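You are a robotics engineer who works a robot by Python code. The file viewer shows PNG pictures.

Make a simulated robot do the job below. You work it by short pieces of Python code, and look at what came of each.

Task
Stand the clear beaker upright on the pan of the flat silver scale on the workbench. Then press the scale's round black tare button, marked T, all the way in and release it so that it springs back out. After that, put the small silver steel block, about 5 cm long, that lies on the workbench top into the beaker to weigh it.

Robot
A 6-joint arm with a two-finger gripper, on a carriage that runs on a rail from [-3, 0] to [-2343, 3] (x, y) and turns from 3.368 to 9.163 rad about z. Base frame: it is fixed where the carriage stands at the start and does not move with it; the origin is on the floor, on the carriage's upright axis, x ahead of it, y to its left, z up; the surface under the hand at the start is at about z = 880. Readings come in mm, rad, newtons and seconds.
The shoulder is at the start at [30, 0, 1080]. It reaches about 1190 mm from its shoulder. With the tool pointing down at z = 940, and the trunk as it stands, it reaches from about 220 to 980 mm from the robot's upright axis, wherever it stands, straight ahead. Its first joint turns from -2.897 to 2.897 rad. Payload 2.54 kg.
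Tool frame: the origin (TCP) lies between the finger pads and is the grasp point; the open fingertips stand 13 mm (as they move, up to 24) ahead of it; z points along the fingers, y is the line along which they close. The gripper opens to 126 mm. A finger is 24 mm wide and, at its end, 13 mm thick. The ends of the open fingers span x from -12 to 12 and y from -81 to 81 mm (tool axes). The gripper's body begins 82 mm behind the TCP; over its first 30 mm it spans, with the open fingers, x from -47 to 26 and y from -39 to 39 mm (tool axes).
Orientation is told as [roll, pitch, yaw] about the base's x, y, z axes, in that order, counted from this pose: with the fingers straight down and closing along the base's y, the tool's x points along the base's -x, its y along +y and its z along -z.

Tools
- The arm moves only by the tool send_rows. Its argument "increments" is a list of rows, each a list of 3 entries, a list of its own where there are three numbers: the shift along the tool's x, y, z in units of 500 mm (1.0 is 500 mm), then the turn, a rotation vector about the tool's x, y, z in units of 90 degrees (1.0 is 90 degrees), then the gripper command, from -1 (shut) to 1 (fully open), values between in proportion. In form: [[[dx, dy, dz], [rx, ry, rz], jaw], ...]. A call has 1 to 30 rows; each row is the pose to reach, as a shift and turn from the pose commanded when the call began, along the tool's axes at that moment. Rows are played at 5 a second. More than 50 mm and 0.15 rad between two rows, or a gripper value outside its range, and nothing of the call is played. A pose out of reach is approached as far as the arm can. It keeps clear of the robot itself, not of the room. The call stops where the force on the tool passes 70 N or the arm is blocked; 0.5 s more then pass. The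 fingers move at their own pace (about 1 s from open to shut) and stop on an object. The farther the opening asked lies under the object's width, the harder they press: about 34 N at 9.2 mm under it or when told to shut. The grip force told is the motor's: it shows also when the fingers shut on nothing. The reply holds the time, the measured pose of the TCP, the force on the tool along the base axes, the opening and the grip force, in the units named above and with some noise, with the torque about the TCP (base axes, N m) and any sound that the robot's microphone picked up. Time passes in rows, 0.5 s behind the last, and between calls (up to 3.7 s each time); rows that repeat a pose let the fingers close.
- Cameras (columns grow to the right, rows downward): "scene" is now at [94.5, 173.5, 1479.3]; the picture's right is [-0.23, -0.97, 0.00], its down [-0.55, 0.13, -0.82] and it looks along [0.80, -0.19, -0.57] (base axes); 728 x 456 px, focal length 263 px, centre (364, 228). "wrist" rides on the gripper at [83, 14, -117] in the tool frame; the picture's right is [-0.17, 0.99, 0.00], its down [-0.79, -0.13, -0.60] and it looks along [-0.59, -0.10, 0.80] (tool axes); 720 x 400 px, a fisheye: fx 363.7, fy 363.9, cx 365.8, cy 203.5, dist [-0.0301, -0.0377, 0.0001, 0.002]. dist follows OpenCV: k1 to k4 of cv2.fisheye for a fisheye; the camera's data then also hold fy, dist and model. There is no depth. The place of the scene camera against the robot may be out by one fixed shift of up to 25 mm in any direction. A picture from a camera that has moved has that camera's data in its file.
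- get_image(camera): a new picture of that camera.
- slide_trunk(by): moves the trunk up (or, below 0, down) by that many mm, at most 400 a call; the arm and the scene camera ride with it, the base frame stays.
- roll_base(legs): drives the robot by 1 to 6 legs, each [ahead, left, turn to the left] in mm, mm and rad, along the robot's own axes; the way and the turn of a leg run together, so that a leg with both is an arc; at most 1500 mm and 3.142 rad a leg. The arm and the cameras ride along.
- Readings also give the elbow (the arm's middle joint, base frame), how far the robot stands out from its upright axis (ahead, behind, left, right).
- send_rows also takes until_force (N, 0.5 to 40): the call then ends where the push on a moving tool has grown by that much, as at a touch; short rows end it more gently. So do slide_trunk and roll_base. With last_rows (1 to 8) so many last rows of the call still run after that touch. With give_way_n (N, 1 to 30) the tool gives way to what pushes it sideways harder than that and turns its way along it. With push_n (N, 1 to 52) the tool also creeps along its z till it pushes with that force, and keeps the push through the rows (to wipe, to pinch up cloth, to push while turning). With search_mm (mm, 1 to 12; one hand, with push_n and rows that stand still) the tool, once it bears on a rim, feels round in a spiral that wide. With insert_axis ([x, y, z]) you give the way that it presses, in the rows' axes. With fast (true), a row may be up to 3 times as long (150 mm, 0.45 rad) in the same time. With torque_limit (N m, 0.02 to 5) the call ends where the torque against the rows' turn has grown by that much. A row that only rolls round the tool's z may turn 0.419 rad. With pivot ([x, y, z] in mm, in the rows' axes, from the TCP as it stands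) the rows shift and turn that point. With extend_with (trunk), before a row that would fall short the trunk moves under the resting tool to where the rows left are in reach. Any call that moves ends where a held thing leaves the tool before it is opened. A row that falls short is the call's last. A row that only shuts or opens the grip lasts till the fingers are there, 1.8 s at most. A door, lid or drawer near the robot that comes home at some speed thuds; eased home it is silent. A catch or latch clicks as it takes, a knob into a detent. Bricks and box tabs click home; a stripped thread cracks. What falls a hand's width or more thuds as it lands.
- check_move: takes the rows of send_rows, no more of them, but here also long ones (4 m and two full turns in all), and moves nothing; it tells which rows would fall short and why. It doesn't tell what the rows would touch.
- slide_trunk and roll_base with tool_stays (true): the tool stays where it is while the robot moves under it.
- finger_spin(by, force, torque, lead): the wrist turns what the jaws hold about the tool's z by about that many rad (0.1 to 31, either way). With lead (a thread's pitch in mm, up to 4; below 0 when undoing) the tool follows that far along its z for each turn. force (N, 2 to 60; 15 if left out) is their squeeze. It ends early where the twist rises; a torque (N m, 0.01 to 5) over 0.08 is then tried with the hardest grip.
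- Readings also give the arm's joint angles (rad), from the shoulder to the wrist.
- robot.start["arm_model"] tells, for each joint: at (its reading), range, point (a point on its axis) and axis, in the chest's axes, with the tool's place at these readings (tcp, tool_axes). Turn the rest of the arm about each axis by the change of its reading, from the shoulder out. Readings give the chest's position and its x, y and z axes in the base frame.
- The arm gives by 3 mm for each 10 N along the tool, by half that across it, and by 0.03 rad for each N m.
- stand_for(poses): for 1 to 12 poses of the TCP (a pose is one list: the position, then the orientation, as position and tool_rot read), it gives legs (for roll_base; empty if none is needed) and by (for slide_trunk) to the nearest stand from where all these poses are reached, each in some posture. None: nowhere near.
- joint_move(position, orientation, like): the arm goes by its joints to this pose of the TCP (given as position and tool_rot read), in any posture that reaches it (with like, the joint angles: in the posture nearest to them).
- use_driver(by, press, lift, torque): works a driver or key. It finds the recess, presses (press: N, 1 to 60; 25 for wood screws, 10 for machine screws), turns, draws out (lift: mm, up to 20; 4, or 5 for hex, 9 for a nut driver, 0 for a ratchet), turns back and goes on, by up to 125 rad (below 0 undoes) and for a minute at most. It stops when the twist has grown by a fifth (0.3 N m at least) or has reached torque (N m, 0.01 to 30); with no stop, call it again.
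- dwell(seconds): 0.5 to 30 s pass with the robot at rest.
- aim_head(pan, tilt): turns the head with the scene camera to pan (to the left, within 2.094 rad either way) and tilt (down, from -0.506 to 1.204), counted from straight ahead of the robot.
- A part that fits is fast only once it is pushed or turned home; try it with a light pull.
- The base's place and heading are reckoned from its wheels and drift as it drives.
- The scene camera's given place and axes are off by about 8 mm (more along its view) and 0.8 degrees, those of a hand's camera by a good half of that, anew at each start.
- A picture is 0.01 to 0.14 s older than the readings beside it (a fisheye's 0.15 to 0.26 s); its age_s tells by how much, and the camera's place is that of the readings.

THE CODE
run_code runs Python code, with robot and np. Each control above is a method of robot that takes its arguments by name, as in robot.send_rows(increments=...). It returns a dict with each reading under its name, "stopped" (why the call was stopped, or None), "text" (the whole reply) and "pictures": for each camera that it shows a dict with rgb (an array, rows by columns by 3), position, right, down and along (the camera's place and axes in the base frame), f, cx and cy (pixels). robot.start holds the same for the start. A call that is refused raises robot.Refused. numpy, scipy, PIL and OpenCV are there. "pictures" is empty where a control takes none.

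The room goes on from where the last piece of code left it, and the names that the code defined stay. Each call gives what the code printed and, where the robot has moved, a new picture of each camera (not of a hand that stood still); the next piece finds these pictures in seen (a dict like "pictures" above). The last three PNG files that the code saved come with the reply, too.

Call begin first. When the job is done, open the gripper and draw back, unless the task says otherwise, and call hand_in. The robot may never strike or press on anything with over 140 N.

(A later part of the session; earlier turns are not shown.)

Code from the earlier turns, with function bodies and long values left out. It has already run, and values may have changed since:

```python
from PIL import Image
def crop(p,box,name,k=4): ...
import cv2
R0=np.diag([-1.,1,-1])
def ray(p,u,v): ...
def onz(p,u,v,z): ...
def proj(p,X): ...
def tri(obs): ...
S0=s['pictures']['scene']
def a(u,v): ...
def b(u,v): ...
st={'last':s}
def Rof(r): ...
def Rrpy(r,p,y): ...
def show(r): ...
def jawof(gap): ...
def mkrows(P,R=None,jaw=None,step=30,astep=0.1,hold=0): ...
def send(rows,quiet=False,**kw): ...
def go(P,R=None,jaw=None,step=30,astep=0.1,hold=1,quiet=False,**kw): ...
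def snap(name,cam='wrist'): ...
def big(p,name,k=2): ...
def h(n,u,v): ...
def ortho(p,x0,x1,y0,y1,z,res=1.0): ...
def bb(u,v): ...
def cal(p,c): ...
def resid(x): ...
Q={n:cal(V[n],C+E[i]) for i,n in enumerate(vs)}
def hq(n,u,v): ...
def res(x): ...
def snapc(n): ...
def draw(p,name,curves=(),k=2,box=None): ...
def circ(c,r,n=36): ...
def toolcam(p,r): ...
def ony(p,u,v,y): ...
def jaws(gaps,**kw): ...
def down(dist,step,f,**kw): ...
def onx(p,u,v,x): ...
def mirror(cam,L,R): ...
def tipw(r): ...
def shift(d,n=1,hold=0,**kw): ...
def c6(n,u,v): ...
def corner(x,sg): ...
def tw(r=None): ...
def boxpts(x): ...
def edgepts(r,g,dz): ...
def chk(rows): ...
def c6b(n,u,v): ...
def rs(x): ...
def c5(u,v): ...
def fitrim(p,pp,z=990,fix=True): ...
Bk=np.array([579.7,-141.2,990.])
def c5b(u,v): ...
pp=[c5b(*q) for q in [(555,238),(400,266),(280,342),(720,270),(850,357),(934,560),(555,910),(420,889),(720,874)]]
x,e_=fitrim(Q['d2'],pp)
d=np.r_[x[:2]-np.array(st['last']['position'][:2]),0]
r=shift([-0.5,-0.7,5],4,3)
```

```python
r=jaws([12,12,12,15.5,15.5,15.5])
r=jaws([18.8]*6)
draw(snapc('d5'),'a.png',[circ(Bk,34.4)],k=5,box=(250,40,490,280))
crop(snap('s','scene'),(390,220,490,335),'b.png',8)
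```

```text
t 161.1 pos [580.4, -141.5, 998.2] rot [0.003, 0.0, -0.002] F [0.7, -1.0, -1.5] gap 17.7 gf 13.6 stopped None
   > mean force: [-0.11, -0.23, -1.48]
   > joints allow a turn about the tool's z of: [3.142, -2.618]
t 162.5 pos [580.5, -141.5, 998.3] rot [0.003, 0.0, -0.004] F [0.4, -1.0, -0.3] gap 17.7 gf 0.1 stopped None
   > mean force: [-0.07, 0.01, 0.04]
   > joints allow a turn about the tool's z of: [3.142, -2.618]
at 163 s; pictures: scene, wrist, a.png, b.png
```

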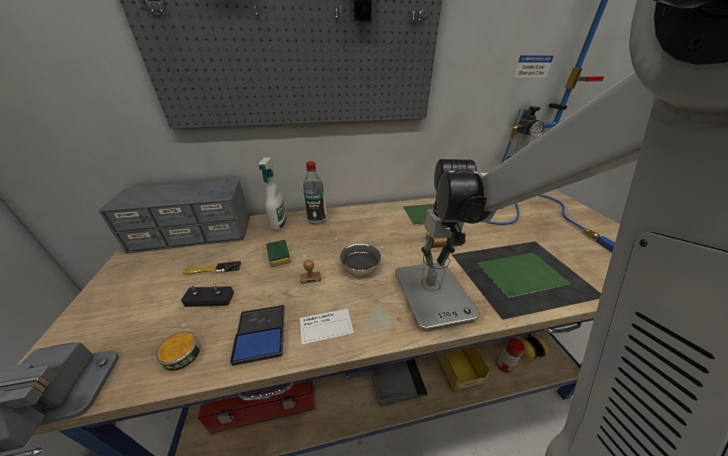

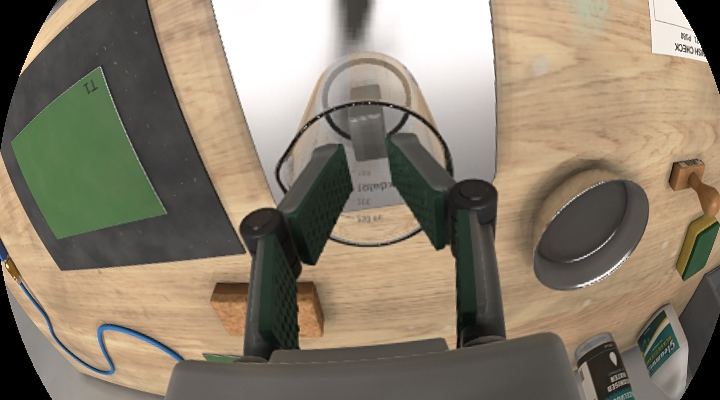

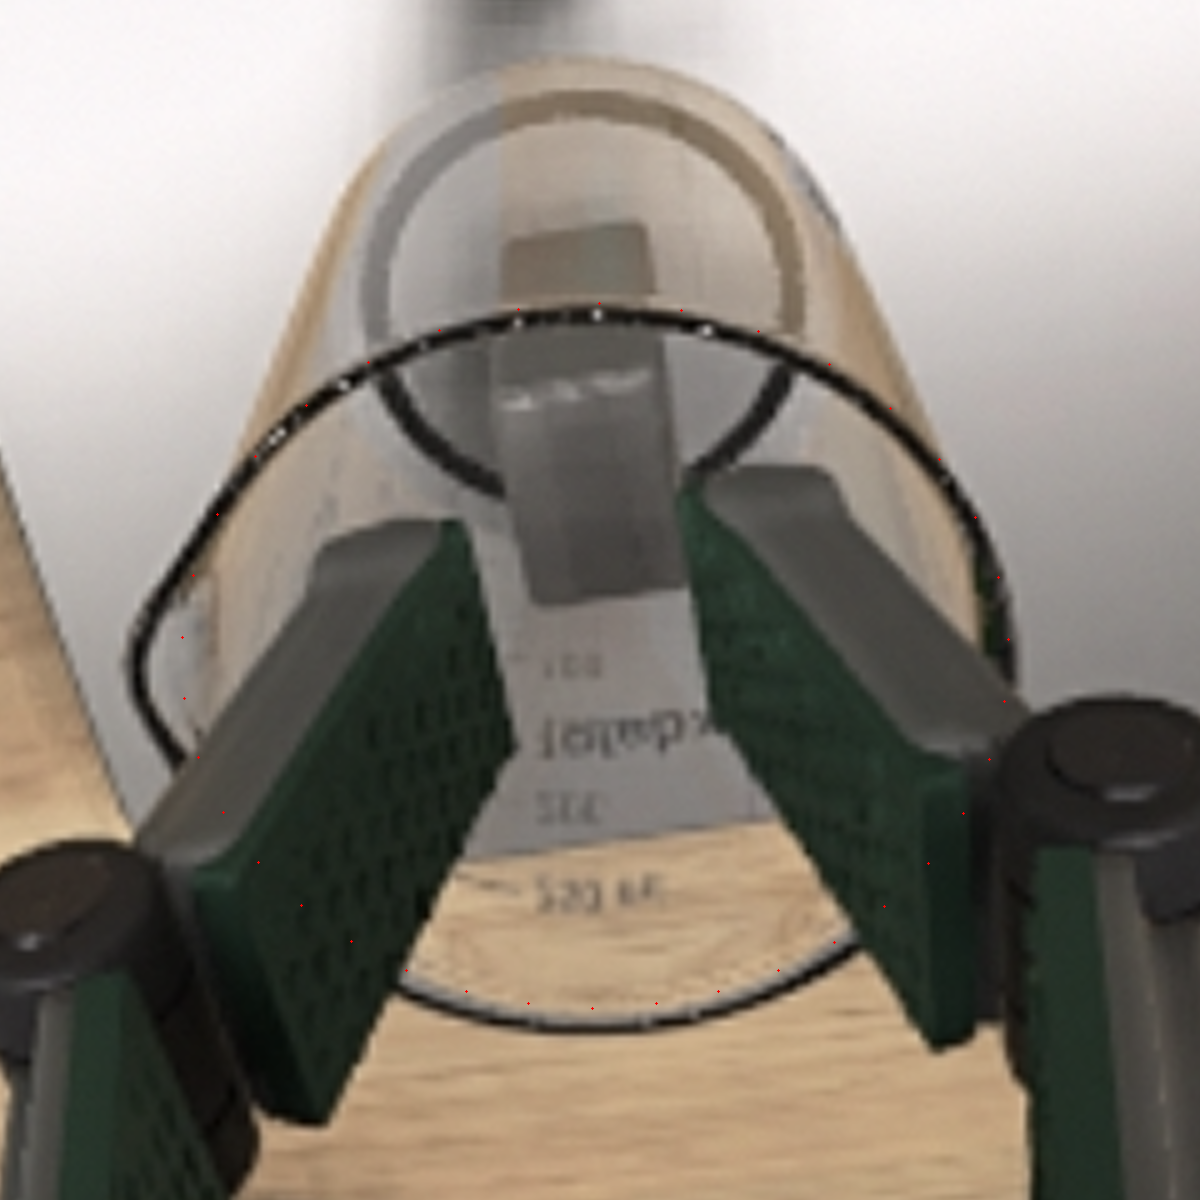

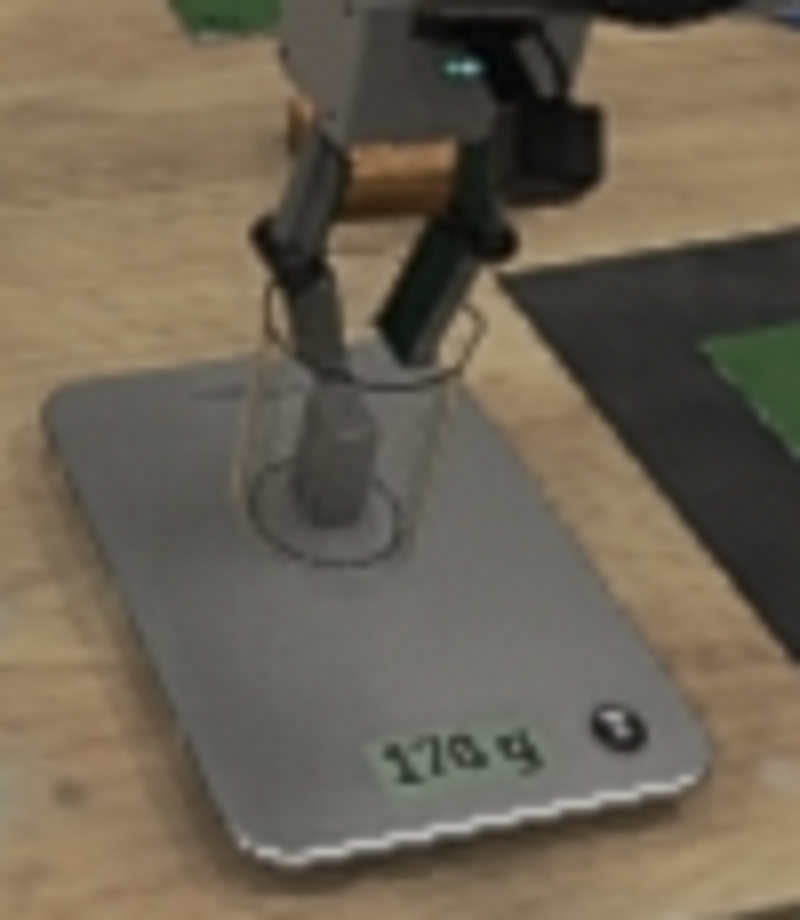

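```python
r=shift([0,0,30],10,0)
r=shift([0,0,60],4,0)
r=go([470,-160,1110],R0,jaw=1.0,hold=4)
r=robot.dwell(seconds=2);st['last']=r;show(r)
draw(snapc('e1'),'a.png',[],k=4,box=(240,40,520,320))
r=go([400,-350,1245],R0,hold=4)
p=snap('send','scene')
Image.fromarray(np.vstack([cv2.resize(S0['rgb'][130:400,60:700],None,fx=2,fy=2),cv2.resize(p['rgb'][130:400,60:700],None,fx=2,fy=2)])).save('b.png')
```

```text
t 164.9 pos [578.9, -142.5, 1027.4] rot [0.003, 0.0, -0.004] F [0.3, 0.7, 0.2] gap 18.1 gf 0.3 stopped None
   > joints allow a turn about the tool's z of: [3.142, -2.618]
t 166.2 pos [579.1, -142.1, 1089.0] rot [0.003, 0.0, -0.004] F [-0.4, -0.4, 0.0] gap 18.1 gf 0.7 stopped None
   > joints allow a turn about the tool's z of: [3.142, -2.618]
t 167.9 pos [469.6, -160.5, 1109.1] rot [-0.003, -0.005, 0.004] F [0.0, -0.3, -0.1] gap 124.5 gf 0.0 stopped None
   > mean force: [-0.58, -0.48, -0.03]
   > joints allow a turn about the tool's z of: [3.316, -2.618]
t 169.9 pos [469.7, -160.5, 1109.0] rot [-0.003, -0.005, 0.004] F [-0.1, -0.2, -0.4] gap 124.5 gf 0.0 stopped None
   > mean force: [-0.02, 0.07, 0.18]
t 172.6 pos [401.5, -349.2, 1245.4] rot [0.002, 0.002, -0.004] F [-0.3, -0.3, 0.2] gap 124.5 gf 0.0 stopped None
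   > mean force: [-0.17, -0.31, 0.3]
   > joints allow a turn about the tool's z of: [3.665, -2.269]
at 173 s; pictures: scene, wrist, a.png, b.png
```

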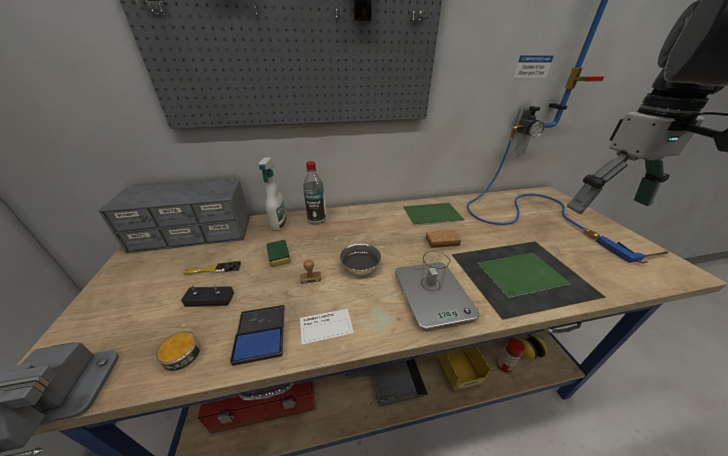

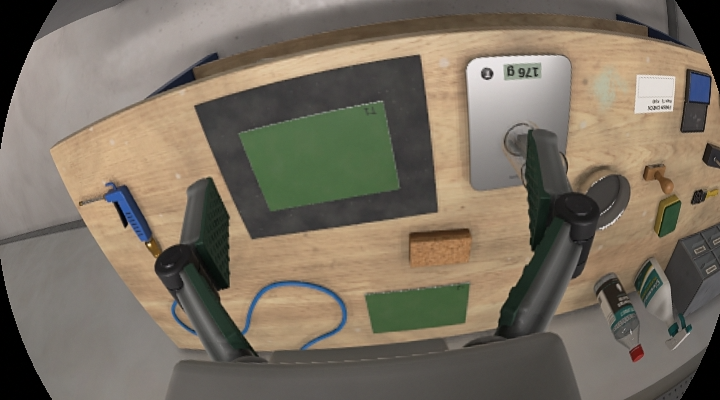

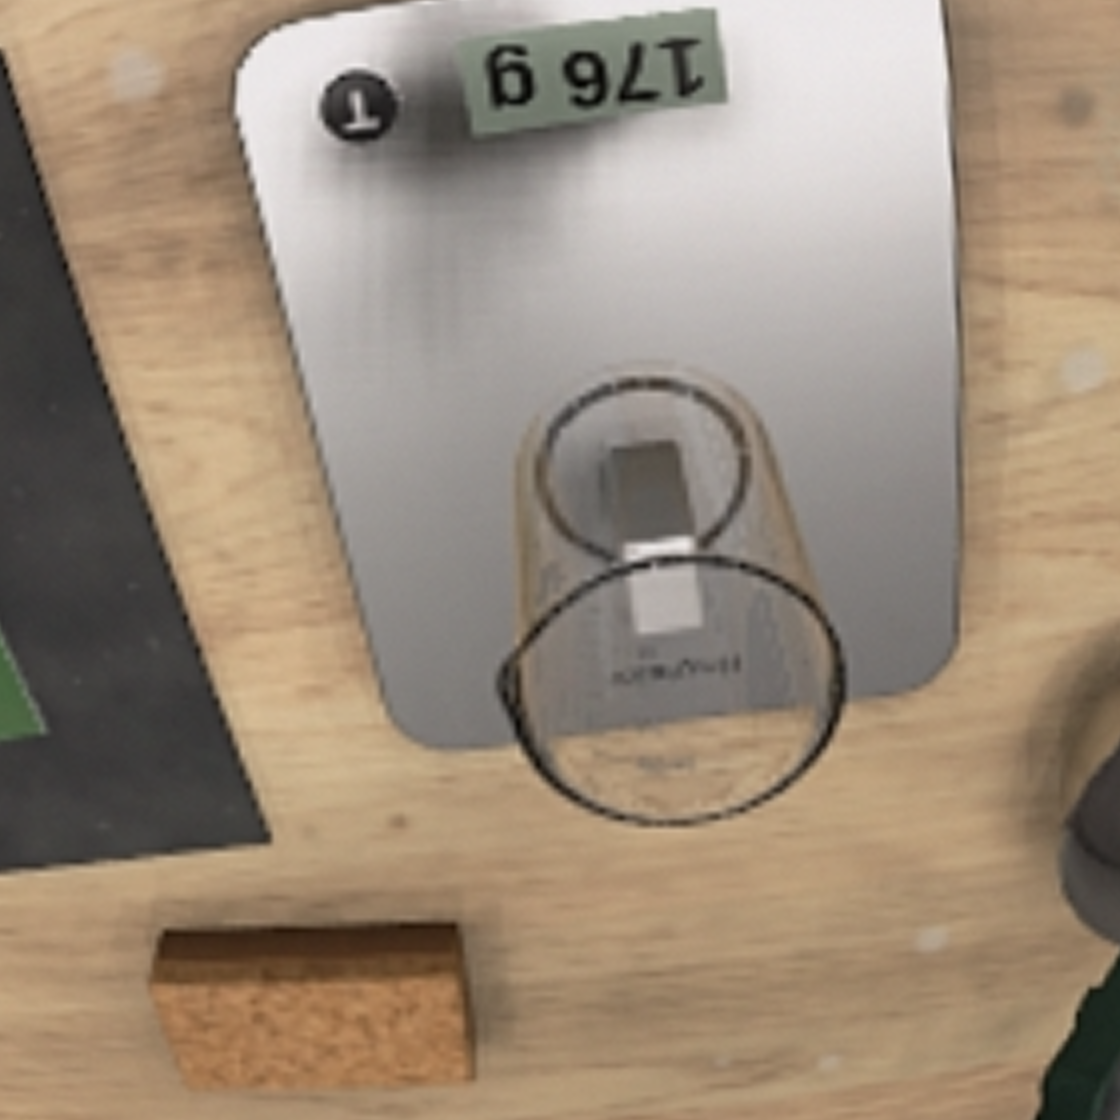

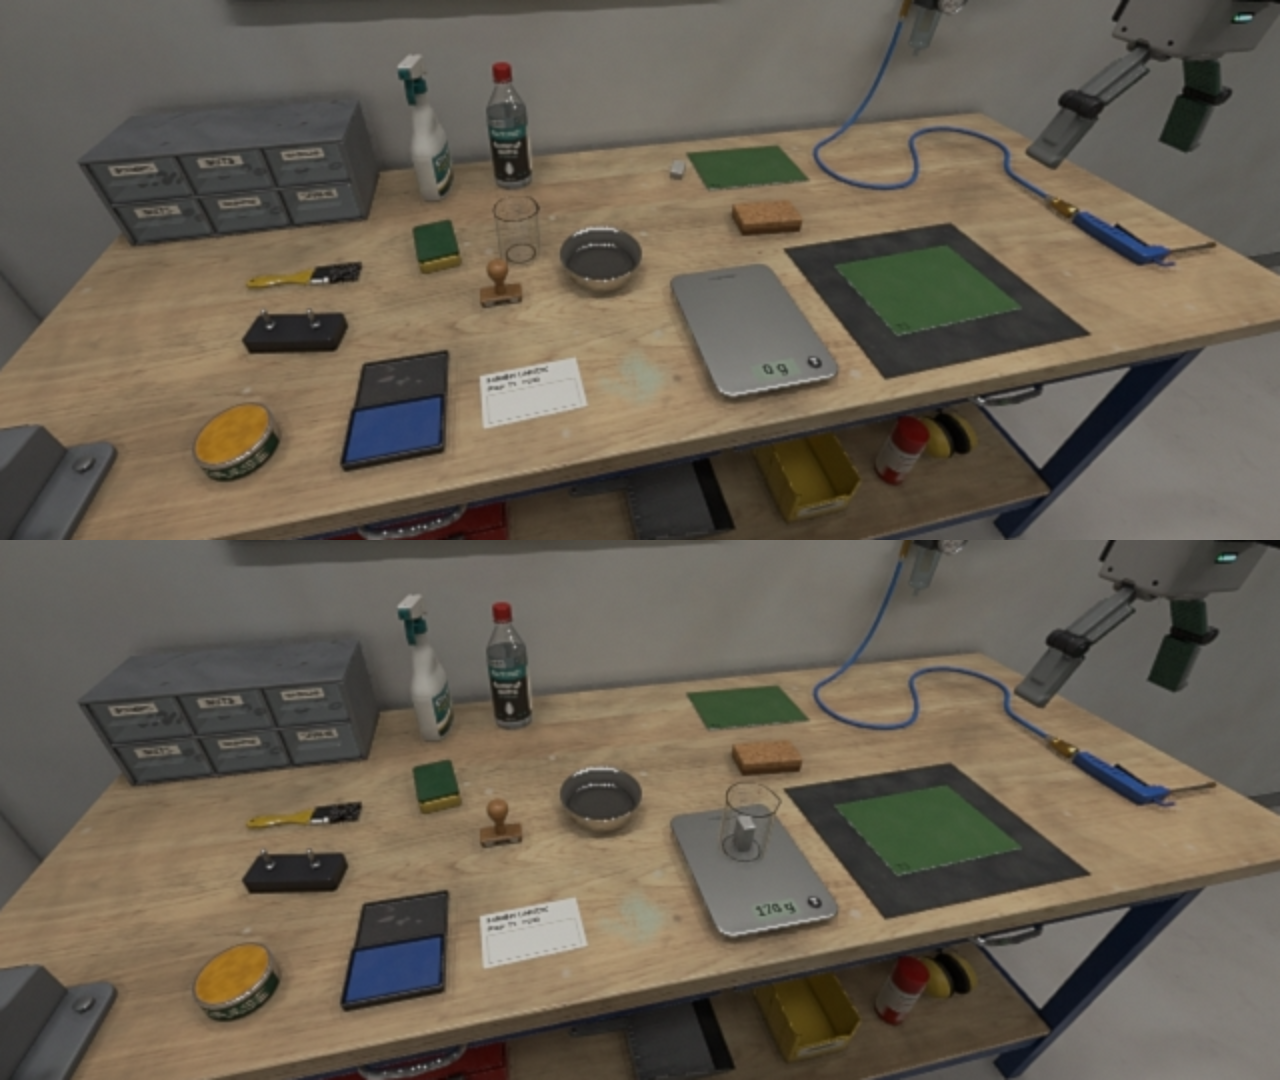

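Request:
hand_in()

```text
Handed in.
```

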